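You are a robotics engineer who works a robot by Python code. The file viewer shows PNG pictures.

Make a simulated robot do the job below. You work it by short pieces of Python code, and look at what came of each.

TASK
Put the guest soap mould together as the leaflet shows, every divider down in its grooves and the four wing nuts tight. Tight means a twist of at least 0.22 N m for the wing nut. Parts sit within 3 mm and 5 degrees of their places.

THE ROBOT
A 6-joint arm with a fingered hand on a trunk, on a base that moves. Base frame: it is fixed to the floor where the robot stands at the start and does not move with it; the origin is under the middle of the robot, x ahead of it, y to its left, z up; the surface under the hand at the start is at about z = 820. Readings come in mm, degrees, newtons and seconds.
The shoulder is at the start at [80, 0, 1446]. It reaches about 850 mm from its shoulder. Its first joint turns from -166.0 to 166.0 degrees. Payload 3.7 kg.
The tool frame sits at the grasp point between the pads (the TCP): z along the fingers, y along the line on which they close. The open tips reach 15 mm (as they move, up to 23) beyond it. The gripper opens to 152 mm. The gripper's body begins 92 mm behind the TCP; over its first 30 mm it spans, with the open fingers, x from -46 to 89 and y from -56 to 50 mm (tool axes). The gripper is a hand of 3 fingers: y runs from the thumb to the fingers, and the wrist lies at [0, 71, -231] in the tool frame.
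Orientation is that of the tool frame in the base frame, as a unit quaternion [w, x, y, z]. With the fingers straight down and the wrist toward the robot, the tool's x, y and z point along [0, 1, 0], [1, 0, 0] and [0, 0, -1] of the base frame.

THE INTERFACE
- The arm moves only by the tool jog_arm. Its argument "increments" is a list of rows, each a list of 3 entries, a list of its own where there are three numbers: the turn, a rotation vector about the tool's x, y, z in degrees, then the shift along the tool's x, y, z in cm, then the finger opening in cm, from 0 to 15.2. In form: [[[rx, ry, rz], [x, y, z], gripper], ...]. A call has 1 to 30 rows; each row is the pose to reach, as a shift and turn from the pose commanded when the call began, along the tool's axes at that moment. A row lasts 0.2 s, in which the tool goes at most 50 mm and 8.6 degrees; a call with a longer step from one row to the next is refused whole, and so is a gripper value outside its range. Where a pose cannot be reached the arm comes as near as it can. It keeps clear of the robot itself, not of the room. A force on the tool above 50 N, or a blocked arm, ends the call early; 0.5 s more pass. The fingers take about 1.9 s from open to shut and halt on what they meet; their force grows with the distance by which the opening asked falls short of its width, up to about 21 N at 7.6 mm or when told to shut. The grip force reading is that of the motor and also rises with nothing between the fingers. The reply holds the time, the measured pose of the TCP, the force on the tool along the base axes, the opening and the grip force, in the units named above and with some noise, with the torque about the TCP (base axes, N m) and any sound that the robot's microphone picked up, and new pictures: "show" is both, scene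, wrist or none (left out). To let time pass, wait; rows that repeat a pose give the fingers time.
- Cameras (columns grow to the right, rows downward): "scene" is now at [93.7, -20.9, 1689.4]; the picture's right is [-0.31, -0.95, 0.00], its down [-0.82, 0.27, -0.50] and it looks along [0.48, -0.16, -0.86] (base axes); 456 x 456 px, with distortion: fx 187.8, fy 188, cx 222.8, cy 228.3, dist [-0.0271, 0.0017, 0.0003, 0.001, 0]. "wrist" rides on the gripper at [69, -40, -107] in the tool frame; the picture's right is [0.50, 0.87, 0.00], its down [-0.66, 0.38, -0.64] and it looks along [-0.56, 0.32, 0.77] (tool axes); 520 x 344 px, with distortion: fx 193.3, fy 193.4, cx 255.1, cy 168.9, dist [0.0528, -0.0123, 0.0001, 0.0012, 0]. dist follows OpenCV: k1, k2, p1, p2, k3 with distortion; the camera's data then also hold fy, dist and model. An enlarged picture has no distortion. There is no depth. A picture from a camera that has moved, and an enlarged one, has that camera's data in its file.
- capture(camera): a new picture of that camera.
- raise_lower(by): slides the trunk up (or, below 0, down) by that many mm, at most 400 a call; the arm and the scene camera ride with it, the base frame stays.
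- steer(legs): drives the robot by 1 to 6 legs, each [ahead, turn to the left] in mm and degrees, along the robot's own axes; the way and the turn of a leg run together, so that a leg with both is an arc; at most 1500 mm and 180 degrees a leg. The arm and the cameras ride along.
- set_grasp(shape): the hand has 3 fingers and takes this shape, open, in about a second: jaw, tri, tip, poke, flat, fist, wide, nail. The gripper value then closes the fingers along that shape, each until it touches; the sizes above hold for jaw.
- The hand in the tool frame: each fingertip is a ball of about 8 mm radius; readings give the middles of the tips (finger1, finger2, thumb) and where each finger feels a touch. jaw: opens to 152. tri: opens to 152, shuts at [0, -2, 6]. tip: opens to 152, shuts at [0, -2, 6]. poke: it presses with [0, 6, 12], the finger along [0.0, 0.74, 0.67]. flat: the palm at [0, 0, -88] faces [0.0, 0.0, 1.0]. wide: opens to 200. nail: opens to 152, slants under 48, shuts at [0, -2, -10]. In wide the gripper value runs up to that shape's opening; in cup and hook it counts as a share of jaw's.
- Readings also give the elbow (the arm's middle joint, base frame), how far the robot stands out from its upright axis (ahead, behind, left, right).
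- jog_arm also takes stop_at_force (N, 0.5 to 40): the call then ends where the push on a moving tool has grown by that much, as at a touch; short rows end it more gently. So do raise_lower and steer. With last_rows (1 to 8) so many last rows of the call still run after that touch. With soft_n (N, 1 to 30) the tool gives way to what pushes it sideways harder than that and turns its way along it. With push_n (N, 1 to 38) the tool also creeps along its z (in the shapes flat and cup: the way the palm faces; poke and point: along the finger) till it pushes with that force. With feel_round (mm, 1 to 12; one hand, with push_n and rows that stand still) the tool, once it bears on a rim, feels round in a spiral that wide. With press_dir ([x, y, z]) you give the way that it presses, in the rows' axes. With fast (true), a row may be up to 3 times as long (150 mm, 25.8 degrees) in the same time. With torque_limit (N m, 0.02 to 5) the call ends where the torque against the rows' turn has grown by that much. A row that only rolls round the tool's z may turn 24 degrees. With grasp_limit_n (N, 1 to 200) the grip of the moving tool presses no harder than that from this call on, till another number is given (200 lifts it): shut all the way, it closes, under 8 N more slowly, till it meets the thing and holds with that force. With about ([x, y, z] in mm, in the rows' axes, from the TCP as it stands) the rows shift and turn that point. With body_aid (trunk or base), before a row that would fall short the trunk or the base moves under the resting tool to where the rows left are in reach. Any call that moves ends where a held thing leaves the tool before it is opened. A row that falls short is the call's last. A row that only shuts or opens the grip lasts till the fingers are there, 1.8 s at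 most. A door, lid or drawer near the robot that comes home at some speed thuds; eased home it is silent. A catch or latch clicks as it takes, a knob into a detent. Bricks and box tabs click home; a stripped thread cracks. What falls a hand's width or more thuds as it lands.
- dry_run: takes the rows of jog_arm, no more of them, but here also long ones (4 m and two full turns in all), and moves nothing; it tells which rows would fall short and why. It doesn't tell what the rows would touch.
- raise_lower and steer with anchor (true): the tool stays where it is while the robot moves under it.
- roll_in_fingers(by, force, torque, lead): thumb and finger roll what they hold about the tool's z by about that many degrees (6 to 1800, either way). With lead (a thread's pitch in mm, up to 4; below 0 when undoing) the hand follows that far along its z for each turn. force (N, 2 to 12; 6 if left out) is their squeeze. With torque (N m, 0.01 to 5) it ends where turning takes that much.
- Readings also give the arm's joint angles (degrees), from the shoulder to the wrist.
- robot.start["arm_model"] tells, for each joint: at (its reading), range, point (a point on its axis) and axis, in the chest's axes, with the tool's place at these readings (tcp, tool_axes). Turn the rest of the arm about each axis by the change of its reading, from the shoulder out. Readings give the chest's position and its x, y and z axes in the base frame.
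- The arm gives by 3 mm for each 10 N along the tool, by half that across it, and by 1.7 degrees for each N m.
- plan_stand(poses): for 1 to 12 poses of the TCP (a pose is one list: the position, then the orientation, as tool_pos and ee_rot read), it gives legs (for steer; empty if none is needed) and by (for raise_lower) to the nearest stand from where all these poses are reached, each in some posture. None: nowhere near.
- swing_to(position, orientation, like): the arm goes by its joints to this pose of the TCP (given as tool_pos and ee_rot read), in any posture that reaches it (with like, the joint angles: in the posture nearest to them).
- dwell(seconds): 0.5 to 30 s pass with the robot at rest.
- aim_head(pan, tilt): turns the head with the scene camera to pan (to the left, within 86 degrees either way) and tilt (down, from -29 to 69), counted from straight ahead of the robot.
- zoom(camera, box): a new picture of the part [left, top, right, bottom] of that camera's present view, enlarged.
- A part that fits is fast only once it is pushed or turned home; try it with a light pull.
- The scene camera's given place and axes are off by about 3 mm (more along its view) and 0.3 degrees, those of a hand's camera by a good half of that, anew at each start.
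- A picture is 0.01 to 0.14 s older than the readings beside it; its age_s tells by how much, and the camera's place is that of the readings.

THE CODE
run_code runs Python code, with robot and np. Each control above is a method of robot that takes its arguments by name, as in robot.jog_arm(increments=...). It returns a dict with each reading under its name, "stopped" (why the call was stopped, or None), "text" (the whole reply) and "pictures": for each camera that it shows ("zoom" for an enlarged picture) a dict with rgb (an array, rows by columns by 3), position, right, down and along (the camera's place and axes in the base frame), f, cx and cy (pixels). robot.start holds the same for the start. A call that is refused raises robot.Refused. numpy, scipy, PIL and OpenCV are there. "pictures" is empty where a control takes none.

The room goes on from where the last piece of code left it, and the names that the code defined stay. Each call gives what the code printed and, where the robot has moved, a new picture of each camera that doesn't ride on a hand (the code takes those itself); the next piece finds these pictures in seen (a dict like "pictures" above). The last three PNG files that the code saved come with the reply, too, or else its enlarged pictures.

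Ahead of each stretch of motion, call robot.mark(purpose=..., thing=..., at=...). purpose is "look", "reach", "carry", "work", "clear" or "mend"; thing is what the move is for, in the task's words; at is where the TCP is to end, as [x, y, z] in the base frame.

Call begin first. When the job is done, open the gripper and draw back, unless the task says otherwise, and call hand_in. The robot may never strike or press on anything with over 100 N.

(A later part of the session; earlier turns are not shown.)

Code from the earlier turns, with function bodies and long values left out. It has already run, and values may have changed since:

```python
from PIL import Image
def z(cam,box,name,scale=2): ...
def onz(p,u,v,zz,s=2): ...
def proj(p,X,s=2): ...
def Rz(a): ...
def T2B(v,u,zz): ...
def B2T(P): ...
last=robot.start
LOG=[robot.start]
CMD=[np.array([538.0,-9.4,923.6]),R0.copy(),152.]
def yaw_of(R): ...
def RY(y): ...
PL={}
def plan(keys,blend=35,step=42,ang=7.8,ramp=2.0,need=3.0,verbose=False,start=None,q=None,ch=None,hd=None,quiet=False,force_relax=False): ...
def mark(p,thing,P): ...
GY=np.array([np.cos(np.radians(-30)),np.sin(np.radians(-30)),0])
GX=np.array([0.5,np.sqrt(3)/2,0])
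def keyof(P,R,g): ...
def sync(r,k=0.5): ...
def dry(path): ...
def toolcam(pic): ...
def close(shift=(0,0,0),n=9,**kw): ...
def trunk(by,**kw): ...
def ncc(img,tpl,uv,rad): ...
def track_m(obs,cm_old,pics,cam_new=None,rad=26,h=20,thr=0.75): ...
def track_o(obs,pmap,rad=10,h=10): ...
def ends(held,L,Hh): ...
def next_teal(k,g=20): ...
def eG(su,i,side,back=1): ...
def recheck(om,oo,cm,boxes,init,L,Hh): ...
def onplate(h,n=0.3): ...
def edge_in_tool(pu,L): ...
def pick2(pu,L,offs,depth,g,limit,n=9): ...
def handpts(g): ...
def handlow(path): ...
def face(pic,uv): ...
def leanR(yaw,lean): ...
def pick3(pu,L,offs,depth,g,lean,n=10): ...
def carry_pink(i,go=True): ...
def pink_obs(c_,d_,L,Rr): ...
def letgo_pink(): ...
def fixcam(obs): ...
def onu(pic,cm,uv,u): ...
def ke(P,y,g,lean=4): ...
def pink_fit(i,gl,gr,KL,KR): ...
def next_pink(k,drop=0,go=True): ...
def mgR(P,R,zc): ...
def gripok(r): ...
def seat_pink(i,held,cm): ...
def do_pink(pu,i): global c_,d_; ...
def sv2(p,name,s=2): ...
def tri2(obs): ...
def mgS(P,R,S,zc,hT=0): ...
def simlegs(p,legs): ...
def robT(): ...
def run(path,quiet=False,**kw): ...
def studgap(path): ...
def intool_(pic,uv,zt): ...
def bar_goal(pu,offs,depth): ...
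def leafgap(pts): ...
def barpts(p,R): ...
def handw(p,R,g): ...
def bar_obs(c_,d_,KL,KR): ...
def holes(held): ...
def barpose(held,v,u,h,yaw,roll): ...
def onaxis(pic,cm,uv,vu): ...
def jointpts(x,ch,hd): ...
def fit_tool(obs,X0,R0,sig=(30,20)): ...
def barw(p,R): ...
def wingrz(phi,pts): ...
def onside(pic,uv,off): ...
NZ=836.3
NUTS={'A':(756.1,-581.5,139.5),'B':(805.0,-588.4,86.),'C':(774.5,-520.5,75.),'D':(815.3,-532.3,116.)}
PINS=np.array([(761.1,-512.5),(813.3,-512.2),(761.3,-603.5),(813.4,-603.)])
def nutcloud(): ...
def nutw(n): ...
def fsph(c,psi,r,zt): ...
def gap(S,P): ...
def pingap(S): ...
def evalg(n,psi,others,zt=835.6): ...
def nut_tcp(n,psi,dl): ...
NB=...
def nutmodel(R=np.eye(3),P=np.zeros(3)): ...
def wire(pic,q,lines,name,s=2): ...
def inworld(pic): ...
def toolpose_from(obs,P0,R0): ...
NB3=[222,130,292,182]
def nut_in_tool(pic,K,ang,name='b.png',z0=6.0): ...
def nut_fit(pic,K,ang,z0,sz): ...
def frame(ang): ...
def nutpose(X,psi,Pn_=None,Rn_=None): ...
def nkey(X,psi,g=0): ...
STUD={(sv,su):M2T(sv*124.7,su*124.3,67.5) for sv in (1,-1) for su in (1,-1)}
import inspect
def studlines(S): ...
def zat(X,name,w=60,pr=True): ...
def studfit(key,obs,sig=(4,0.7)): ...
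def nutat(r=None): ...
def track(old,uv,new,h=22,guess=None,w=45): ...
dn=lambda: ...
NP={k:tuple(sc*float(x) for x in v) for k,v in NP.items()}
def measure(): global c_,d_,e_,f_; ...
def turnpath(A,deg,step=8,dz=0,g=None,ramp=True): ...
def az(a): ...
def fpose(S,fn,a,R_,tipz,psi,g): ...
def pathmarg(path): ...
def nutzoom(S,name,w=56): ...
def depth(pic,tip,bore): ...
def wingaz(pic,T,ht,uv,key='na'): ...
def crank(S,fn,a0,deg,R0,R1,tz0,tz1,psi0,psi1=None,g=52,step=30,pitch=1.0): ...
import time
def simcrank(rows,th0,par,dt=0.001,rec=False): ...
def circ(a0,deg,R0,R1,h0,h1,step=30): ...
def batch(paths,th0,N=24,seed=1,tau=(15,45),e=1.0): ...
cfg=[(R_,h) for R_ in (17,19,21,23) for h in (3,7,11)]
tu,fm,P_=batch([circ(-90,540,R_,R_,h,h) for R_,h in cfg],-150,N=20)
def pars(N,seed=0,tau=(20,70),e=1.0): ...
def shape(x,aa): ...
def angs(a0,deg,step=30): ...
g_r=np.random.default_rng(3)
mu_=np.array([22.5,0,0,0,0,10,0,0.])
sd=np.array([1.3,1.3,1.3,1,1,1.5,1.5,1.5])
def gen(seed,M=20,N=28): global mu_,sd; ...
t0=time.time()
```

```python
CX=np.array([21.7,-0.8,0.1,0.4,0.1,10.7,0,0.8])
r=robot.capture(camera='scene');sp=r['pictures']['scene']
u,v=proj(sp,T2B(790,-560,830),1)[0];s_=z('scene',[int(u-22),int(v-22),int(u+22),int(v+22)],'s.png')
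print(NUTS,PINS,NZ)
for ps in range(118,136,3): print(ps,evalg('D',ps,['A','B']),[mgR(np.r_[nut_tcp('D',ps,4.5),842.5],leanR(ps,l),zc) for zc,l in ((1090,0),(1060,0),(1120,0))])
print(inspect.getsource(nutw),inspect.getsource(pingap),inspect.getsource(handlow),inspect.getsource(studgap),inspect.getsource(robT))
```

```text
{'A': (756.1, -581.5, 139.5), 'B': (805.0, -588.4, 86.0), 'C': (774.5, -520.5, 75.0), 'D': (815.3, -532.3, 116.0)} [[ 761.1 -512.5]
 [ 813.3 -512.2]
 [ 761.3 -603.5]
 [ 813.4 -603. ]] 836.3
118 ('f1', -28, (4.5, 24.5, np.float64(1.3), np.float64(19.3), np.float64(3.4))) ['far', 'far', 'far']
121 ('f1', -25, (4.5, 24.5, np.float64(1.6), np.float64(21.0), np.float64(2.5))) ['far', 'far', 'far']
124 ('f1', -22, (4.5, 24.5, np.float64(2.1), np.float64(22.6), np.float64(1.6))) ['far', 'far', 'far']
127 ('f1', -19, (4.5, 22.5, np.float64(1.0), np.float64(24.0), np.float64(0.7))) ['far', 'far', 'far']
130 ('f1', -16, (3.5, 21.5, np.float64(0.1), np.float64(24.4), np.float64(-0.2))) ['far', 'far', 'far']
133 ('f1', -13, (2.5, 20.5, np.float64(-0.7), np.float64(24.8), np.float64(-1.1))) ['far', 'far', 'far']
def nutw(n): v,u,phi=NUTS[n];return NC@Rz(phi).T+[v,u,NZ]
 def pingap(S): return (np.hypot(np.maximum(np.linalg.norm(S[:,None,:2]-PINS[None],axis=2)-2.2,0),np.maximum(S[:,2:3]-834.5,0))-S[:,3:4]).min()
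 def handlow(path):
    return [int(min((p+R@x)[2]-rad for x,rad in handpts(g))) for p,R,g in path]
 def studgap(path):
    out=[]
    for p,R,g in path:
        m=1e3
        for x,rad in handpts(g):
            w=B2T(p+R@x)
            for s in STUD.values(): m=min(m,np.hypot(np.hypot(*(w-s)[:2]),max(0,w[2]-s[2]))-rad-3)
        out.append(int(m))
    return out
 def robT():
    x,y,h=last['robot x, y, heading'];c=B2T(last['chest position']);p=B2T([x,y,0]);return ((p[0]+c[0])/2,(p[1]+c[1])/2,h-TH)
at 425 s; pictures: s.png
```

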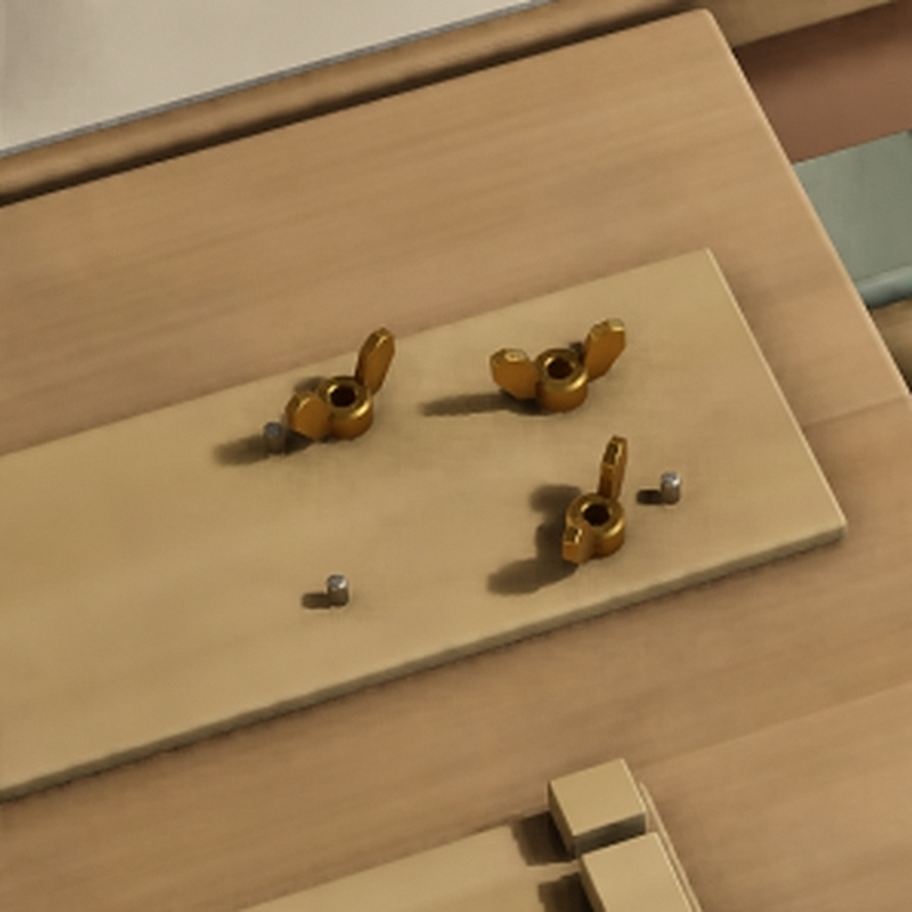

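```python
for n,oth,rng in (('B',['A','D'],range(-190,-172,3)),('D',['A'],range(-186,-160,3)),('A',[],range(-190,-170,3))):
    for ps in rng: print(n,ps,[x if not isinstance(x,tuple) else np.round(x,1).tolist() for x in evalg(n,ps,oth)],[mgR(np.r_[nut_tcp(n,ps,3.5),842.5],RY(ps),zc) for zc in (1090,1150,1200,1250,1300)])
sh=np.array([170.7,-370.7])
for key,zs in (((-1,-1),(1400,1440,1475)),((1,-1),(1300,1340,1383,1420)),((1,1),(1150,1200,1250,1300)),((-1,1),(1350,1400,1440,1475))):
    S=STUD[key];d0_=np.degrees(np.arctan2(*(S[:2]-sh)[::-1]));print(key,'dir %.0f'%d0_)
    for zc in zs: print('  ',zc,[(int(round(d0_+rl)),mgR(np.r_[S[:2],916],RY(d0_+rl),zc)) for rl in (-60,-70,-80,-90,-100,-120,-150,-168)])
```

```text
B -190 ['th', -6, [3.5, 20.5, 2.2, 11.5, 2.1]] [(2, 32), (3, 25), 'far', 'far', 'far']
B -187 ['th', -3, [3.5, 21.5, 3.1, 13.3, 2.8]] [(5, 31), (5, 24), 'far', 'far', 'far']
B -184 ['th', 0, [2.5, 22.5, 4.4, 15.7, 3.5]] [(9, 30), (3, 22), 'far', 'far', 'far']
B -181 ['th', 3, [3.5, 23.5, 5.1, 16.6, 4.2]] [(9, 28), (0, 18), 'far', 'far', 'far']
B -178 ['th', 6, [4.5, 24.5, 5.1, 17.8, 4.8]] [(7, 26), 'far', 'far', 'far', 'far']
B -175 ['th', 9, [4.5, 24.5, 5.0, 16.2, 5.3]] [(4, 23), 'far', 'far', 'far', 'far']
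D -186 ['f1', 28, [2.5, 19.5, -4.9, 25.4, -6.0]] [(0, 33), (1, 27), 'far', 'far', 'far']
D -183 ['th', -29, [4.5, 22.5, -0.6, 19.6, -1.5]] [(4, 37), (5, 33), (-2, 16), 'far', 'far']
D -180 ['th', -26, [4.5, 22.5, -0.3, 20.0, -0.6]] [(7, 36), (9, 31), 'far', 'far', 'far']
D -177 ['th', -23, [4.5, 22.5, 0.2, 20.8, 0.3]] [(10, 35), (11, 30), 'far', 'far', 'far']
D -174 ['th', -20, [4.5, 24.5, 2.4, 20.4, 1.2]] [(14, 34), (9, 28), 'far', 'far', 'far']
D -171 ['th', -17, [4.5, 24.5, 3.1, 21.7, 2.1]] [(13, 32), (7, 26), 'far', 'far', 'far']
D -168 ['th', -14, [4.5, 24.5, 3.7, 23.2, 3.0]] [(11, 30), (3, 22), 'far', 'far', 'far']
D -165 ['th', -11, [4.5, 24.5, 4.5, 24.7, 3.9]] [(8, 27), (-5, 13), 'far', 'far', 'far']
D -162 ['th', -8, [4.5, 24.5, 5.1, 26.5, 4.8]] [(4, 23), 'far', 'far', 'far', 'far']
A -190 ['f1', 0, [3.5, 23.5, 5.1, 1242.0, 6.8]] [(0, 61), (1, 59), (2, 54), (3, 46), (6, 31)]
A -187 ['f1', 4, [4.5, 24.5, 5.1, 1240.5, 6.1]] [(3, 61), (4, 58), (6, 54), (7, 46), (10, 30)]
A -184 ['f1', 6, [4.5, 24.5, 5.1, 1239.7, 5.4]] [(6, 60), (7, 58), (9, 53), (11, 45), (10, 29)]
A -181 ['f1', 10, [4.5, 24.5, 4.9, 1238.9, 4.5]] [(9, 60), (10, 57), (12, 53), (15, 44), (9, 28)]
A -178 ['f1', 12, [4.5, 24.5, 4.1, 1238.2, 3.7]] [(12, 59), (14, 57), (16, 52), (19, 44), (7, 26)]
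A -175 ['f1', 16, [4.5, 24.5, 3.4, 1237.6, 2.8]] [(14, 59), (17, 56), (19, 51), (23, 43), (5, 24)]
A -172 ['f1', 18, [4.5, 24.5, 2.7, 1237.0, 1.9]] [(17, 58), (20, 55), (22, 50), (22, 41), (1, 20)]
(-1, -1) dir 16
   1400 [(-44, (-20, 111)), (-54, (-15, 113)), (-64, (-9, 115)), (-74, (-4, 117)), (-84, (1, 119)), (-104, (13, 123)), (-134, (18, 128)), (-152, (6, 130))]
   1440 [(-44, (-14, 104)), (-54, (-9, 106)), (-64, (-3, 108)), (-74, (2, 110)), (-84, (8, 112)), (-104, (20, 116)), (-134, (25, 121)), (-152, (7, 122))]
   1475 [(-44, (-8, 97)), (-54, (-3, 99)), (-64, (2, 101)), (-74, (7, 103)), (-84, (13, 105)), (-104, (26, 109)), (-134, (32, 114)), (-152, (9, 115))]
(1, -1) dir 9
   1300 [(-51, (-7, 50)), (-61, (-4, 55)), (-71, (0, 61)), (-81, (3, 66)), (-91, (8, 71)), (-111, (16, 79)), (-141, (20, 88)), (-159, (3, 91))]
   1340 [(-51, (0, 41)), (-61, (1, 48)), (-71, (5, 55)), (-81, (9, 60)), (-91, (13, 66)), (-111, (22, 75)), (-141, (22, 84)), (-159, (4, 87))]
   1383 [(-51, (5, 24)), (-61, (10, 36)), (-71, (12, 45)), (-81, (16, 52)), (-91, (20, 58)), (-111, (29, 68)), (-141, (25, 77)), (-159, (5, 80))]
   1420 [(-51, 'far'), (-61, 'far'), (-71, (11, 30)), (-81, (22, 41)), (-91, (26, 49)), (-111, (35, 60)), (-141, (29, 71)), (-159, (7, 74))]
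(1, 1) dir 33
   1150 [(-27, 'far'), (-37, 'far'), (-47, 'far'), (-57, 'far'), (-67, (13, 32)), (-87, (16, 51)), (-117, (18, 65)), (-135, (2, 69))]
   1200 [(-27, 'far'), (-37, 'far'), (-47, 'far'), (-57, 'far'), (-67, (10, 29)), (-87, (21, 49)), (-117, (20, 64)), (-135, (3, 68))]
   1250 [(-27, 'far'), (-37, 'far'), (-47, 'far'), (-57, 'far'), (-67, (-5, 13)), (-87, (26, 45)), (-117, (22, 60)), (-135, (4, 64))]
   1300 [(-27, 'far'), (-37, 'far'), (-47, 'far'), (-57, 'far'), (-67, 'far'), (-87, (17, 36)), (-117, (26, 55)), (-135, (5, 59))]
(-1, 1) dir 51
   1350 [(-9, (-16, 82)), (-19, (-11, 85)), (-29, (-6, 89)), (-39, (-1, 92)), (-49, (3, 95)), (-69, (13, 101)), (-99, (20, 108)), (-117, (3, 110))]
   1400 [(-9, (-9, 74)), (-19, (-4, 78)), (-29, (0, 81)), (-39, (5, 85)), (-49, (10, 88)), (-69, (21, 94)), (-99, (24, 101)), (-117, (5, 103))]
   1440 [(-9, (-2, 66)), (-19, (1, 70)), (-29, (6, 73)), (-39, (11, 77)), (-49, (16, 81)), (-69, (27, 87)), (-99, (28, 94)), (-117, (7, 96))]
   1475 [(-9, (4, 57)), (-19, (8, 61)), (-29, (12, 65)), (-39, (17, 69)), (-49, (22, 73)), (-69, (33, 80)), (-99, (31, 87)), (-117, (8, 89))]
at 425 s; pictures: none, as the robot has not moved
```

```python
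NUTON={(1,-1):904.3}
def nutgap(path):
    out=[]
    for p,R,g in path:
        m=1e3
        for x,rad in handpts(g):
            w=B2T(p+R@x)
            for k,s in STUD.items():
                r_,top=(18.5,NUTON[k]+12.7) if k in NUTON else (3,s[2])
                m=min(m,np.hypot(max(0,np.hypot(*(w-s)[:2])-r_),max(0,w[2]-top))-rad)
        out.append(int(m))
    return out
psB=-182;cB=nut_tcp('B',psB,3)+[-2.0,0]
P0_=B2T(CMD[0])
keys=[(T2B(P0_[0]+2,P0_[1]-3,940),97,52),(T2B(690,-352,950),10,45),(T2B(705,-385,965),-75,35),(T2B(cB[0],cB[1],1120),psB,30)]
p=plan(keys,verbose=True)
print(nutgap(p),handlow(p))
```

```text
[ 660.8 -335.4  925.7] 98 lean 0.2 52 [ -15.4   36.5   66.7  -41.1 -102.9  -94.9]
[ 665.3 -336.6  933.1] 94 lean 0.2 52 [ -15.1   38.5   64.5  -41.2 -105.1  -92.2]
[ 667.8 -338.3  937.1] 89 lean 0.4 51 [ -14.7   40.7   61.1  -40.9 -107.3  -88.4]
[ 670.1 -340.   939.3] 84 lean 0.9 51 [ -14.2   43.1   56.8  -40.3 -109.3  -83.8]
[ 673.2 -341.6  940.7] 79 lean 1.2 50 [ -13.7   45.7   51.9  -39.3 -110.8  -78.6]
[ 676.9 -343.2  941.8] 74 lean 1.3 50 [ -13.2   48.4   46.6  -38.  -111.7  -73.1]
[ 680.9 -344.9  942.5] 69 lean 1.1 49 [ -12.6   51.    41.4  -36.3 -112.   -67.7]
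[ 684.5 -346.6  943.1] 64 lean 0.7 49 [ -12.    53.4   36.5  -34.3 -112.   -62.2]
[ 687.  -348.4  943.6] 60 lean 0.5 49 [ -11.4   55.5   32.2  -32.1 -112.   -57. ]
[ 689.6 -350.1  944. ] 55 lean 1.1 48 [ -10.7   57.1   29.   -29.7 -112.   -51.8]
[ 693.  -351.7  944.2] 50 lean 2.4 48 [  -9.9   58.2   27.   -27.  -112.   -46.7]
[ 698.  -353.   944.3] 45 lean 4.3 47 [  -9.1   58.8   26.1  -24.1 -112.   -41.5]
[ 704.3 -354.   944.7] 39 lean 6.5 47 [  -8.3   59.1   26.   -21.  -112.   -36. ]
[ 709.8 -354.8  944.5] 33 lean 8.6 46 [  -7.5   59.2   26.   -17.5 -112.   -30.1]
[ 714.9 -355.3  944.5] 26 lean 10.5 46 [  -6.7   59.3   26.   -13.6 -112.   -23.5]
[ 719.2 -355.5  944.8] 19 lean 12.1 45 [  -6.    59.4   26.    -9.4 -112.   -16.3]
[ 722.3 -355.6  945.3] 11 lean 13.1 44 [  -5.3   59.5   26.    -5.  -112.    -8.6]
[ 724.  -355.6  946.1] 3 lean 13.6 44 [  -4.7   59.6   26.    -0.4 -112.    -0.7]
[ 724.1 -355.7  947.1] -6 lean 13.4 43 [  -4.    59.7   26.     4.2 -112.     7.3]
[ 722.7 -356.2  948.4] -14 lean 12.7 43 [  -3.3   59.8   26.     8.6 -112.    15. ]
[ 720.1 -357.   949.9] -21 lean 11.4 42 [  -2.6   59.9   26.    12.8 -112.    22.1]
[ 716.8 -358.4  951.6] -28 lean 9.8 41 [  -1.8   60.    26.    16.6 -112.    28.6]
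[ 713.1 -360.4  953.4] -34 lean 8.0 41 [  -0.9   60.    26.    20.  -112.    34.4]
[ 709.3 -362.9  955.3] -40 lean 6.2 40 [  -0.    60.1   26.    23.1 -112.    39.6]
[ 705.3 -365.9  957. ] -44 lean 4.3 39 [   0.9   60.1   26.    25.8 -112.    44.2]
[ 702.1 -369.4  959. ] -49 lean 2.7 39 [   1.8   60.    26.4   28.2 -112.    48.5]
[ 700.3 -373.2  961. ] -53 lean 1.4 38 [   2.6   59.7   27.3   30.4 -111.9   52.6]
[ 700.5 -377.2  963.1] -58 lean 0.7 37 [   3.5   59.1   28.7   32.4 -111.4   56.9]
[ 702.2 -381.5  965.3] -62 lean 0.2 37 [   4.3   58.5   30.5   34.2 -110.5   61.3]
[ 704.8 -386.1  967.7] -67 lean 0.0 36 [   5.1   57.8   32.5   35.9 -109.4   65.8]
[ 707.9 -391.3  970.6] -72 lean 0.2 36 [   5.9   57.    34.7   37.4 -108.1   70.6]
[ 711.2 -397.4  974.4] -78 lean 0.3 35 [   6.7   56.4   37.    38.6 -106.7   75.4]
[ 715.1 -404.9  979.4] -83 lean 0.4 35 [   7.6   55.8   39.2   39.6 -105.1   80.3]
[ 719.9 -414.   986.4] -89 lean 0.4 34 [   8.6   55.5   41.4   40.3 -103.5   85.3]
[ 725.  -424.4  994.6] -95 lean 0.3 34 [   9.7   55.5   43.4   40.7 -101.8   90.1]
[ 730.  -435.3 1003. ] -101 lean 0.2 34 [  10.7   55.5   45.1   40.7 -100.    94.9]
[ 734.9 -446.3 1011.4] -107 lean 0.2 34 [ 11.7  55.7  46.4  40.5 -98.1  99.6]
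[ 739.9 -457.3 1019.8] -112 lean 0.2 33 [ 12.6  56.1  47.4  39.9 -96.1 104.2]
[ 745.1 -468.3 1028.1] -118 lean 0.3 33 [ 13.4  56.7  48.   39.1 -93.9 108.8]
[ 750.5 -479.2 1036.5] -124 lean 0.3 33 [ 14.1  57.5  48.1  37.9 -91.6 113.3]
[ 756.1 -490.1 1044.8] -130 lean 0.5 32 [ 14.7  58.5  47.8  36.3 -89.1 117.9]
[ 761.9 -501.1 1053.2] -136 lean 0.7 32 [ 15.2  59.7  47.   34.5 -86.6 122.5]
[ 767.7 -512.  1061.5] -142 lean 0.9 32 [ 15.6  61.2  45.7  32.3 -83.9 127.2]
[ 773.6 -522.9 1069.9] -148 lean 1.1 32 [ 16.   62.8  44.1  29.8 -81.1 132. ]
[ 779.2 -533.9 1078.2] -155 lean 1.2 31 [ 16.3  64.6  42.   27.1 -78.3 136.9]
[ 784.5 -545.  1086.6] -161 lean 1.3 31 [ 16.6  66.4  39.7  24.2 -75.5 141.9]
[ 789.2 -556.1 1095. ] -167 lean 1.2 31 [ 16.9  68.3  37.2  21.3 -72.8 146.7]
[ 793.3 -567.2 1103.4] -172 lean 0.9 31 [ 17.3  70.1  34.9  18.5 -70.4 151.3]
[ 796.8 -577.3 1111.6] 183 lean 0.5 30 [ 17.6  71.8  32.8  16.  -68.3 155.3]
[ 799.1 -584.7 1117.7] 180 lean 0.1 30 [ 17.8  73.   31.1  14.1 -66.8 158.3]
[ 800.  -588.3 1120. ] 178 lean 0.0 30 [ 17.9  73.7  30.2  13.1 -66.  160. ]
rows 51 relaxed lean 13.6 dev 35 slack 0.0 max dq 8.0 qend [ 17.9  73.7  30.2  13.1 -66.  160. ]
[-4, 4, 11, 16, 20, 17, 15, 14, 14, 14, 14, 15, 19, 23, 29, 35, 42, 40, 37, 34, 33, 33, 34, 36, 38, 41, 45, 49, 54, 59, 65, 73, 83, 96, 111, 127, 143, 160, 176, 193, 209, 222, 235, 247, 258, 269, 280, 292, 304, 313, 317] [910, 918, 921, 923, 925, 926, 926, 927, 928, 928, 927, 927, 926, 925, 924, 923, 923, 924, 925, 927, 929, 931, 934, 937, 940, 942, 945, 947, 950, 952, 955, 959, 964, 971, 979, 987, 996, 1004, 1013, 1021, 1029, 1037, 1046, 1054, 1062, 1071, 1079, 1088, 1096, 1102, 1105]
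at 425 s; pictures: none, as the robot has not moved
```

```python
keys[0]=(T2B(P0_[0]-2,P0_[1]-6,942),98,52)
p=plan(keys,quiet=False);print(nutgap(p)[:16],B2T(p[0][0]),B2T(p[1][0]))
if min(nutgap(p)[1:])>2:
    mark('reach','wing nut',T2B(cB[0],cB[1],872));r=run(p)
    print(r['elbow'],r['joint angles'])
```

```text
rows 51 relaxed lean 13.6 dev 35 slack 0.0 max dq 8.0 qend [ 17.9  73.7  30.2  13.1 -66.  160. ]
[-3, 5, 12, 18, 23, 20, 17, 16, 15, 15, 15, 16, 19, 23, 29, 35] [ 660.3 -335.9  925.8] [ 664.7 -337.7  934. ]
t 436.6 stopped None | T [ 803.  -587.7 1117.4] yaw 178.3 F(T) [ 0.4 -0.3 -0.3] Tq [0.0, 0.0, -0.02] gap 30.1 gf 0.0 tips [[19.8, 12.8, 5.9], [-20.8, 12.2, 5.6], [0.8, -22.8, 6.1]]
    joints allow a turn about the tool's z of: [10.0, 0.0]
[440.6, -539.5, 1331.4] [17.8, 75.7, 0.0, 25.7, 13.0, -64.0, 159.3]
at 437 s; pictures: scene
```

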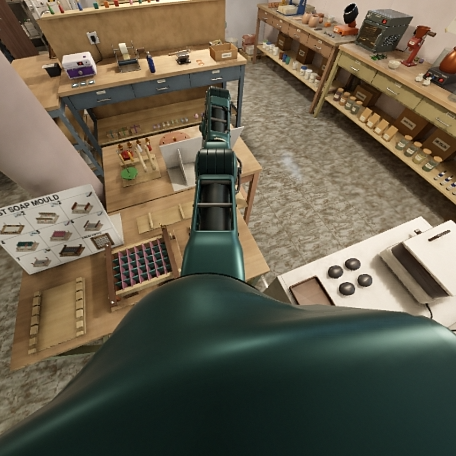

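```python
w_=robot.capture(camera='wrist');r2=dict(last);r2['pictures']=w_['pictures'];sync(r2,0.9)
r=trunk(872-CMD[0][2])
w_=robot.capture(camera='wrist');r2=dict(last);r2['pictures']=w_['pictures'];sync(r2,0.6)
c_=z('wrist',NB,'c.png')
def nutlines(v,u,phi,zt=836.3): return nutmodel(Rz(phi),np.array([v,u,zt]))
q=inworld(c_);print(proj(q,np.r_[NUTS['B'][:2],836.3]))
```

```text
sync [array([ 803. , -587.7, 1117.4]), array([ 803.5, -586.3, 1118.6])] err [ 3.3  1.3 -2. ] [-0.17, 0.55, 0.28]
t 439.9 stopped None | T [ 803.6 -587.3  872.5] yaw 178.4 F(T) [0.5 0.6 0.3] Tq [-0.01, -0.01, -0.01] gap 30.1 gf 0.1 tips [[19.8, 12.8, 5.9], [-20.8, 12.2, 5.6], [0.8, -22.8, 6.1]]
chest 1382.7 -> 1139.1
sync [array([ 803.6, -587.3,  872.5]), array([ 804.2, -586.1,  874. ])] err [1.  0.5 1.2] [-0.05, 0.04, 0.12]
[[485.7 283.4]]
at 440 s; pictures: scene, c.png
```

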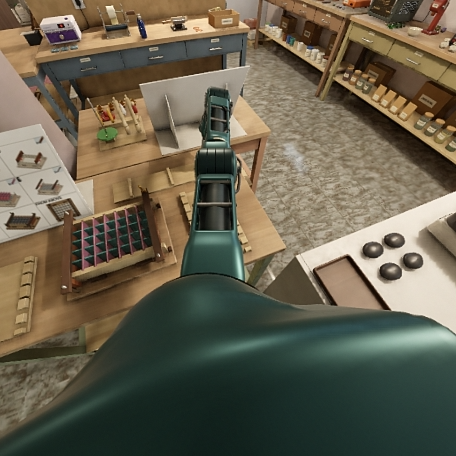

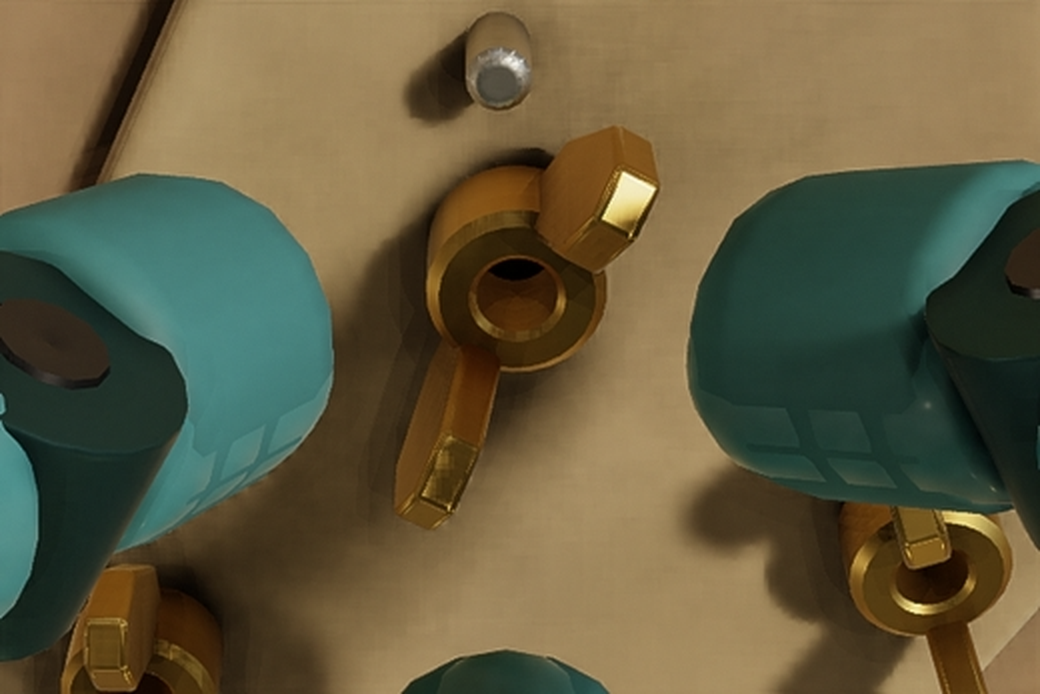

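```python
q=inworld(c_)
H=onz(q,517,297,836.5);Wn=onz(q,617,228,836.5+NP['na'][2]);Wf=onz(q,436,503,836.5+NP['fa'][2]);pin=onz(q,497,80,834.5)
print('hub',H,'wings',Wn,Wf,'span',np.linalg.norm(Wn-Wf),2*NP['na'][0],'mid',(Wn+Wf)/2,'az',np.degrees(np.arctan2(*(Wf-Wn)[1::-1])),'pin',pin)
print('A hub',onz(q,931,578,836.5))
print('CMD',B2T(CMD[0]),yaw_of(CMD[1]),keyof(*CMD))
```

```text
hub [ 802.2 -588.6  836.5] wings [ 801.7 -602.6  848.3] [ 802.3 -574.6  848.3] span 28.035570197331552 28.650870893394423 mid [ 802.  -588.6  848.3] az 88.90912940140817 pin [ 812.  -603.3  834.5]
A hub [ 754.6 -581.2  836.5]
CMD [ 803.5 -586.9  872.7] 178.3256347874505 (array([ 743.5, -661.2,  872.7]), np.float64(-181.67329767324617), np.float64(30.0), (np.float64(-0.18965345828962718), np.float64(0.5127450170725337)))
at 440 s; pictures: none, as the robot has not moved
```

```python
G0=np.array([798.8,-587.9]);ps=-181.7
for zz in (860,850,843): print(zz,mgR(np.r_[G0,zz],RY(ps),1139))
p=plan([(T2B(G0[0],G0[1],863),ps,29),(T2B(G0[0],G0[1],843),ps,29)],step=5,ang=2,need=1,blend=4,verbose=True)
print(dry(p))
```

```text
860 (12, 31)
850 (11, 30)
843 (10, 29)
[ 803.  -587.   871.8] 178 lean 0.5 30 [ 17.9  75.5  25.5  13.2 -63.5 159. ]
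[ 801.6 -587.3  868.8] 178 lean 0.3 30 [ 18.   74.1  28.   13.3 -64.5 159.2]
[ 799.8 -587.7  864.8] 178 lean 0.1 29 [ 18.1  72.6  30.6  13.4 -65.4 159.3]
[ 798.9 -587.9  860.6] 178 lean 0.0 29 [ 18.2  71.7  31.5  13.5 -65.5 159.3]
[ 798.8 -587.9  856.2] 178 lean 0.0 29 [ 18.2  71.5  31.1  13.6 -64.9 159.1]
[ 798.8 -587.9  851.8] 178 lean 0.0 29 [ 18.2  71.3  30.6  13.7 -64.2 158.9]
[ 798.8 -587.9  847.4] 178 lean 0.0 29 [ 18.2  71.1  30.1  13.8 -63.5 158.7]
[ 798.8 -587.9  844.1] 178 lean 0.0 29 [ 18.2  71.   29.6  13.8 -62.9 158.6]
[ 798.8 -587.9  843. ] 178 lean 0.0 29 [ 18.2  70.9  29.4  13.9 -62.7 158.5]
rows 9 exact lean 0.5 dev 0 slack 5.5 max dq 2.6 qend [ 18.2  70.9  29.4  13.9 -62.7 158.5]
True
at 440 s; pictures: scene
```

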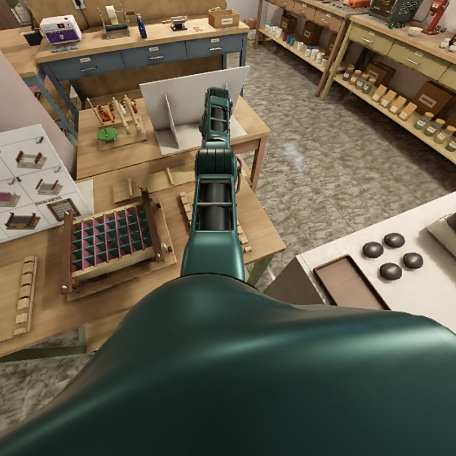

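```python
p=plan([(T2B(G0[0],G0[1],863),ps,30),(T2B(G0[0],G0[1],843),ps,30)],step=5,ang=2,need=1,blend=4)
mark('reach','wing nut',p[-1][0]);r=run(p,stop_at_force=4)
c_=z('wrist',NB,'c.png')
```

```text
rows 9 exact lean 0.5 dev 0 slack 5.5 max dq 2.6 qend [ 18.2  70.9  29.4  13.9 -62.7 158.5]
t 442.2 stopped None | T [ 798.9 -587.4  843.8] yaw 178.3 F(T) [-0.3 -0.   3. ] Tq [0.02, -0.02, -0.02] gap 30.4 gf 0.1 tips [[19.8, 12.8, 5.9], [-20.8, 12.2, 5.6], [0.8, -22.8, 6.1]]
    touch: [[17.3, 13.1, 15.6], [-19.1, 13.5, 15.4], [0.0, -24.9, 16.6]] | joints allow a turn about the tool's z of: [10.0, -10.0]
at 442 s; pictures: scene, c.png
```

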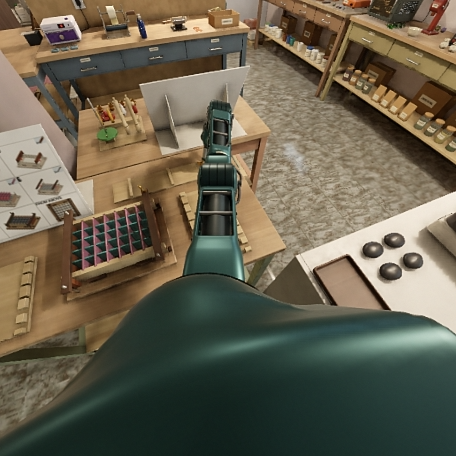

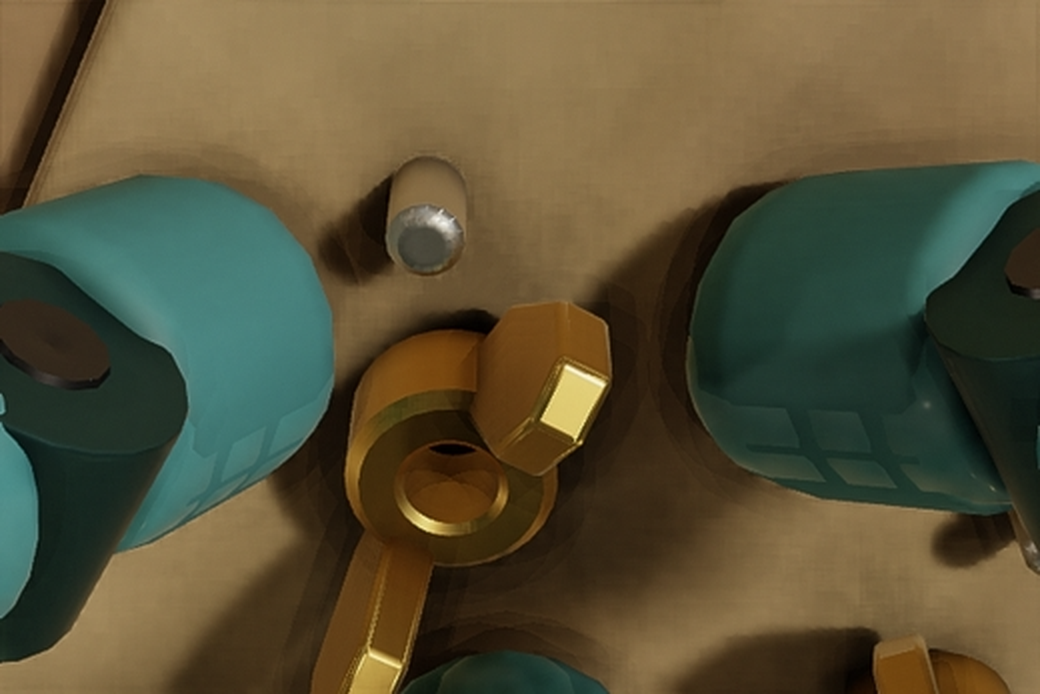

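```python
q=inworld(c_);print('hub',onz(q,451,487,837.5))
mark('reach','wing nut',CMD[0]+[0,0,0.9]);r=close(shift=(0.3,0,0.9),n=9)
c_=z('wrist',NB3,'c.png')
```

```text
hub [ 803.1 -589.1  837.5]
t 444.5 stopped None | T [ 798.8 -588.5  843.1] yaw 178.3 F(T) [0.2 0.  1.2] Tq [-0.01, 0.01, 0.01] gap 13.1 gf 15.6 tips [[10.8, 7.7, 4.5], [-8.1, 5.1, 4.1], [-0.2, -13.5, 6.2]]
    mean force: [0.02, 0.61, 1.46] | touch: [[8.5, 2.4, 4.6], [-4.8, 2.2, 5.3], [1.7, -10.9, 5.3]] | joints allow a turn about the tool's z of: [10.0, -10.0]
[[12.068395609140179, 5.503074360871939, 4.5], [0.36672955930063633, -9.564805770653953, 4.1], [-11.79134295108992, 6.576794919243111, 6.2]]
at 445 s; pictures: scene, c.png
```

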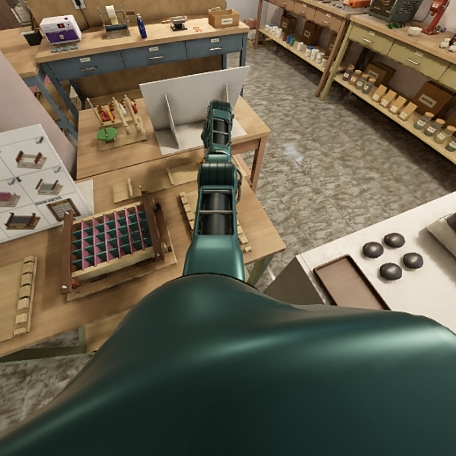

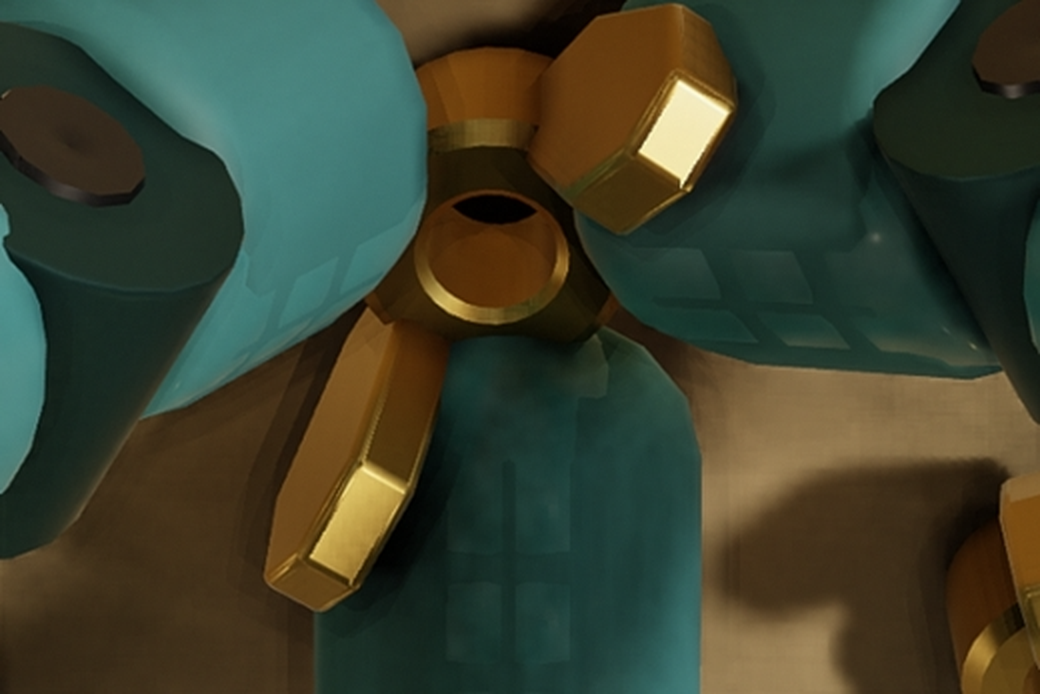

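```python
SN=STUD[(-1,-1)]
p=[(CMD[0]+[0,0,dz],CMD[1].copy(),0.) for dz in (1.5,5,10,14,16)];PL['slack']=0
mark('carry','wing nut',T2B(SN[0],SN[1],915));r=run(p)
r=trunk(100)
c_=z('wrist',NB3,'c.png')
for zc in (1239,1300,1475):
    print(zc,[(X,ps,mgR(np.array(X,float),RY(ps),zc)) for X,ps in (((431,-295,945),-130),((431,-295,945),-110),((500,-350,950),-130),((560,-400,950),-140),((620,-450,955),-150))])
```

```text
t 446.0 stopped None | T [ 797.7 -587.5  857.6] yaw 178.3 F(T) [ 0.6 -0.4 -0.7] Tq [0.01, 0.01, 0.03] gap 12.8 gf 14.7 tips [[11.3, 6.0, 4.8], [-8.1, 5.1, 4.1], [-0.2, -13.5, 6.2]]
    touch: [[8.1, 3.2, 5.5], [-4.5, 1.5, 5.4], [1.9, -8.7, 6.6]] | joints allow a turn about the tool's z of: [10.0, -10.0]
t 447.8 stopped None | T [ 799.3 -588.6  957.4] yaw 178.3 F(T) [-0.5  0.4 -0.3] Tq [-0.02, 0.01, 0.03] gap 12.6 gf 14.7 tips [[11.3, 6.0, 4.8], [-8.1, 5.1, 4.1], [-0.2, -13.5, 6.2]]
    touch: [[7.9, 2.7, 5.1], [-5.4, 2.5, 4.6], [2.1, -8.9, 5.5]]
chest 1139.0 -> 1235.1
1239 [((431, -295, 945), -130, (-17, 152)), ((431, -295, 945), -110, (-18, 148)), ((500, -350, 950), -130, (-13, 138)), ((560, -400, 950), -140, (-6, 125)), ((620, -450, 955), -150, (1, 110))]
1300 [((431, -295, 945), -130, (-1, 147)), ((431, -295, 945), -110, (-7, 143)), ((500, -350, 950), -130, (-2, 134)), ((560, -400, 950), -140, (3, 121)), ((620, -450, 955), -150, (10, 107))]
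1475 [((431, -295, 945), -130, (27, 119)), ((431, -295, 945), -110, (25, 116)), ((500, -350, 950), -130, (30, 109)), ((560, -400, 950), -140, (34, 98)), ((620, -450, 955), -150, (38, 84))]
at 448 s; pictures: scene, c.png
```

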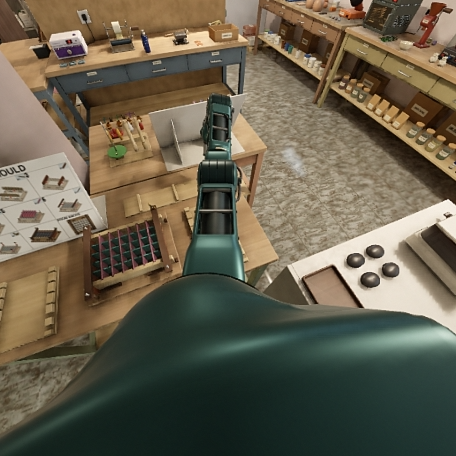

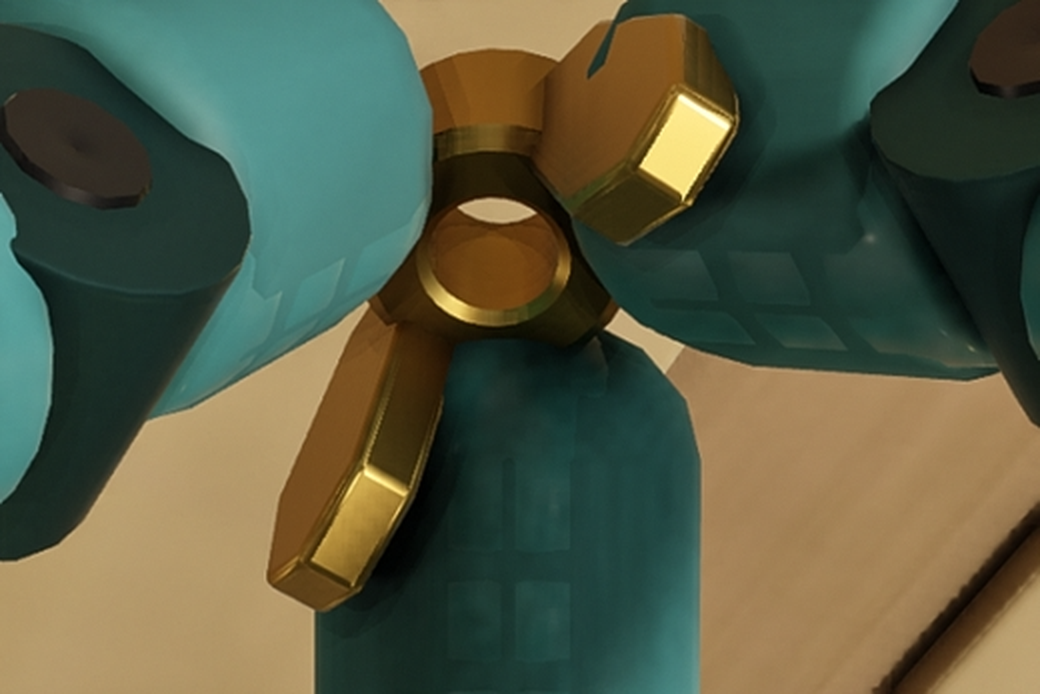

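```python
K={'c':(495,261),'no':(706,104),'na':(661,188),'ni':(598,231),'nl':(699,26),'fi':(387,480),'fa':(331,578),'fo':(295,597)}
Pn,Rn=nut_fit(c_,K,32,5.5,1.0);wire(c_,toolcam(c_),nutmodel(Rn,Pn),'c2.png')
def touchc(r):
    t=np.array([x for x in r['touch']],float);A_=np.c_[2*t[:,:2],np.ones(3)];s=np.linalg.solve(A_,(t[:,:2]**2).sum(1));c=np.r_[s[:2],0];return np.round([c@GX,c@GY,np.sqrt(s[2]+s[:2]@s[:2])],2).tolist()
for l in LOG[-3:]: print(touchc(l))
p=plan([(T2B(660,-475,950),-155,0)],step=22,need=2)
if not PL['relaxed']:
    r=run(p);r=trunk(1472-last['chest position'][2],anchor=True)
    w_=robot.capture(camera='wrist');r2=dict(last);r2['pictures']=w_['pictures'];sync(r2,0.8)
```

```text
in G [-0.2, 2.43, 6.24] rot about GX,GY,z [-0.64, -1.44, 1.66] rms 1.52
[-1.31, 2.98, 8.28]
[-0.01, 2.66, 7.37]
[-0.43, 1.76, 7.69]
rows 11 exact lean 0.0 dev 0 slack 6.3 max dq 9.9 qend [  14.5   41.1   99.4   26.9 -106.7  153.4]
t 450.7 stopped None | T [ 659.6 -473.9  949.1] yaw -155.0 F(T) [0.6 0.3 0.2] Tq [0.02, 0.02, 0.0] gap 12.5 gf 20.9 tips [[11.3, 6.0, 4.8], [-8.1, 5.1, 4.1], [-0.4, -14.4, 5.2]]
    touch: [[8.0, 3.5, 4.2], [-4.9, 2.4, 5.2], [0.9, -9.3, 5.2]] | joints allow a turn about the tool's z of: [20.0, -30.0]
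t 454.9 stopped None | T [ 659.1 -474.6  947.5] yaw -155.1 F(T) [-0.1  1.2  0. ] Tq [-0.02, -0.02, -0.02] gap 13.0 gf 21.3 tips [[11.3, 6.0, 4.8], [-8.1, 5.1, 4.1], [0.1, -13.7, 4.3]]
    touch: [[7.8, 3.3, 5.0], [-5.0, 3.4, 4.8], [1.7, -9.3, 5.4]]
chest 1235.2 -> 1473.0
sync [array([ 659.1, -474.6,  947.5]), array([ 660.5, -473.1,  947.2])] err [-0.2  1.2 -2.6] [0.19, -0.3, -0.04]
at 455 s; pictures: scene, c2.png
```

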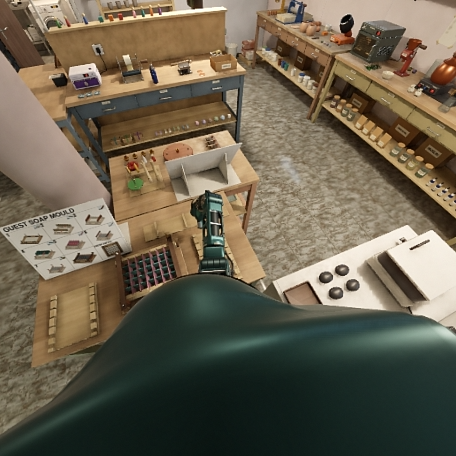

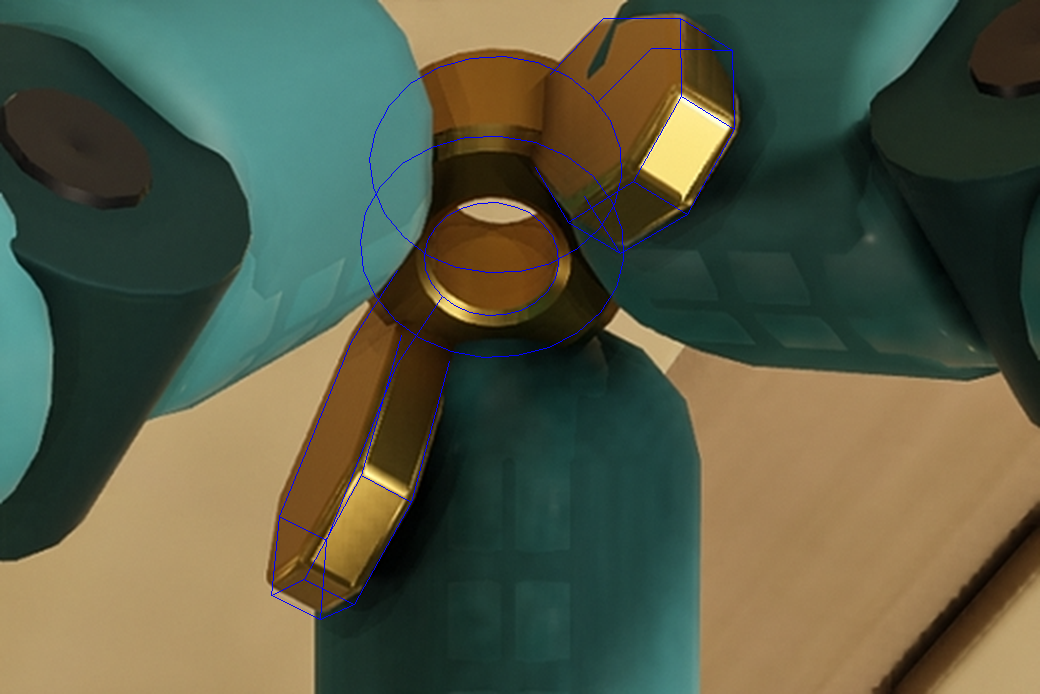

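```python
c0_=c_;c_=z('wrist',NB3,'c.png')
K={k:track(c0_,uv,c_,h=14) for k,uv in K.items()}
Pn,Rn=nut_fit(c_,K,33,6.0,1.0);print(touchc(last))
psN=-86
k=nkey(SN+[0,0,15],psN)
for ps in (-75,-86,-120,-145,-150): P,R=nutpose(SN+[0,0,-7],ps);print(ps,mgR(B2T(P),R,1473))
p=plan([(T2B(SN[0]+22,SN[1]-18,948),psN-6,0,k[3]),k],step=24,need=2)
print(nutgap(p),handlow(p))
if not PL['relaxed']:
    r=run(p)
    w_=robot.capture(camera='wrist');r2=dict(last);r2['pictures']=w_['pictures'];sync(r2,0.7)
    c0_=c_;c_=z('wrist',NB3,'c.png');d_=z('wrist',[200,70,312,160],'d.png')
    Image.fromarray(np.asarray(w_['pictures']['wrist']['rgb']).astype('uint8')).resize((1040,688),Image.LANCZOS).save('w.png')
```

```text
track [501.2, 264.8] q 0.90
track [391.9, 478.9] q 0.89
track [202.4, 156.2] q 0.88
track [584.4, 198.6] q 0.56
track [707.1, 37.9] q 0.85
track [393.6, 486.1] q 0.91
track [336.7, 582.2] q 0.79
track [395.7, 481.2] q 0.86
in G [2.6, 2.69, 5.23] rot about GX,GY,z [-3.62, -59.59, -18.94] rms 84.06
[-0.5, 1.86, 7.95]
-75 far
-86 far
-120 (8, 54)
-145 (23, 73)
-150 (27, 75)
!! END OUT OF REACH 41.42077388964128 [  15.5   32.2   18.9   66.5 -120.5   76.4]
rows 15 exact lean 59.4 dev 0 slack -99.0 max dq 20.9 qend [  15.5   43.     0.    59.7 -113.9   62. ]
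[137, 125, 111, 100, 94, 93, 96, 104, 97, 80, 61, 44, 26, 14, 11] [932, 932, 931, 931, 930, 930, 929, 929, 925, 919, 913, 907, 901, 895, 893]
Traceback (most recent call last):
  File "code258", line 10, in <module>
    r=run(p)
  File "code172", line 3, in run
    assert PL.get('slack',0)>-3,'plan not feasible'
           ^^^^^^^^^^^^^^^^^^^^
AssertionError: plan not feasible
at 455 s; pictures: c.png
```

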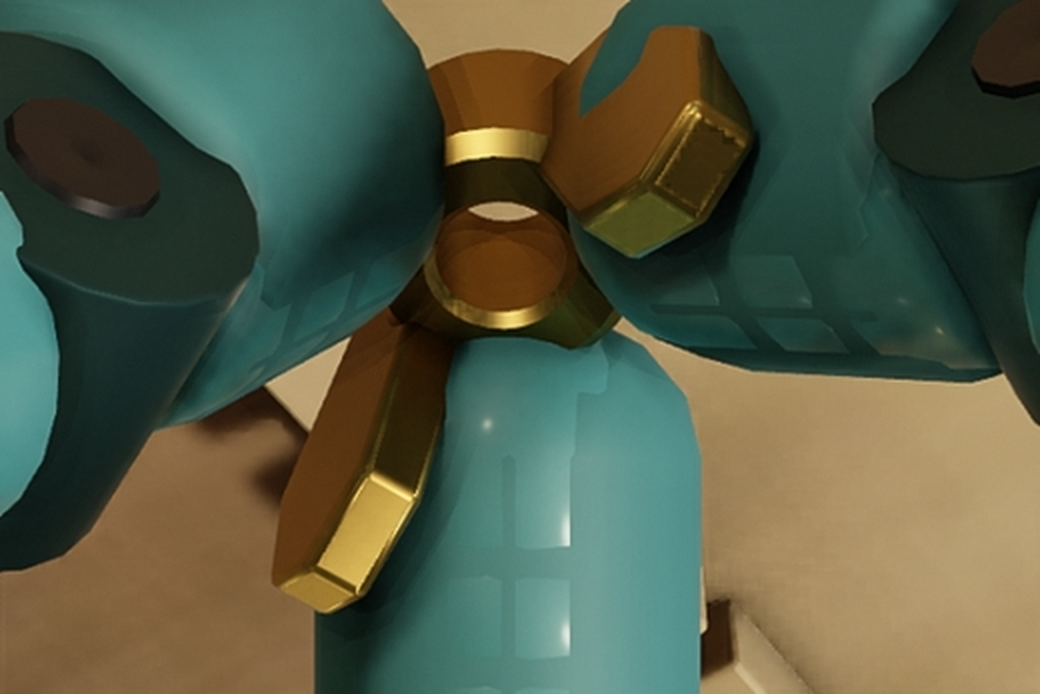

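```python
K={'c':(502,265),'no':(723,119),'na':(675,204),'ni':(610,242),'nl':(712,42),'fi':(393,486),'fa':(337,581),'fo':(299,599)}
Pn,Rn=nut_fit(c_,K,33,6.0,1.0);print(touchc(last))
k=nkey(SN+[0,0,15],psN)
for ps in (-75,-86,-120,-145,-150): P,R=nutpose(SN+[0,0,-7],ps);print(ps,mgR(B2T(P),R,1473))
p=plan([(T2B(SN[0]+22,SN[1]-18,948),psN-6,0,k[3]),k],step=24,need=2)
print(nutgap(p),handlow(p))
if not PL['relaxed'] and PL['lean']<6:
    r=run(p)
    w_=robot.capture(camera='wrist');r2=dict(last);r2['pictures']=w_['pictures'];sync(r2,0.7)
    c0_=c_;c_=z('wrist',NB3,'c.png');d_=z('wrist',[200,70,312,160],'d.png')
    Image.fromarray(np.asarray(w_['pictures']['wrist']['rgb']).astype('uint8')).resize((1040,688),Image.LANCZOS).save('w.png')
```

```text
in G [0.15, 1.93, 6.46] rot about GX,GY,z [0.44, -0.77, 1.83] rms 1.44
[-0.5, 1.86, 7.95]
-75 (7, 103)
-86 (14, 105)
-120 (34, 112)
-145 (19, 115)
-150 (12, 115)
rows 15 exact lean 0.9 dev 0 slack 8.7 max dq 4.6 qend [  -3.9   -4.8  110.4   41.9 -104.2   98.6]
[137, 123, 107, 96, 90, 91, 97, 109, 96, 79, 59, 41, 26, 18, 16] [932, 932, 932, 932, 932, 932, 932, 932, 932, 932, 932, 932, 929, 923, 921]
t 458.4 stopped None | T [ 428.9 -295.5  937.2] yaw -86.1 F(T) [ 0.7 -0.6 -0.9] Tq [0.01, 0.02, 0.01] gap 13.0 gf 20.9 tips [[11.3, 6.0, 4.8], [-8.1, 5.1, 4.1], [0.1, -13.7, 4.3]]
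    touch: [[8.0, 2.5, 5.7], [-4.9, 3.3, 5.2], [1.3, -9.5, 4.2]] | joints allow a turn about the tool's z of: [70.0, -10.0]
sync [array([ 428.9, -295.5,  937.2]), array([ 429.4, -295.2,  936.6])] err [0.2 0.1 0.3] [0.18, 0.43, -0.09]
at 458 s; pictures: scene, c.png, d.png, w.png
```

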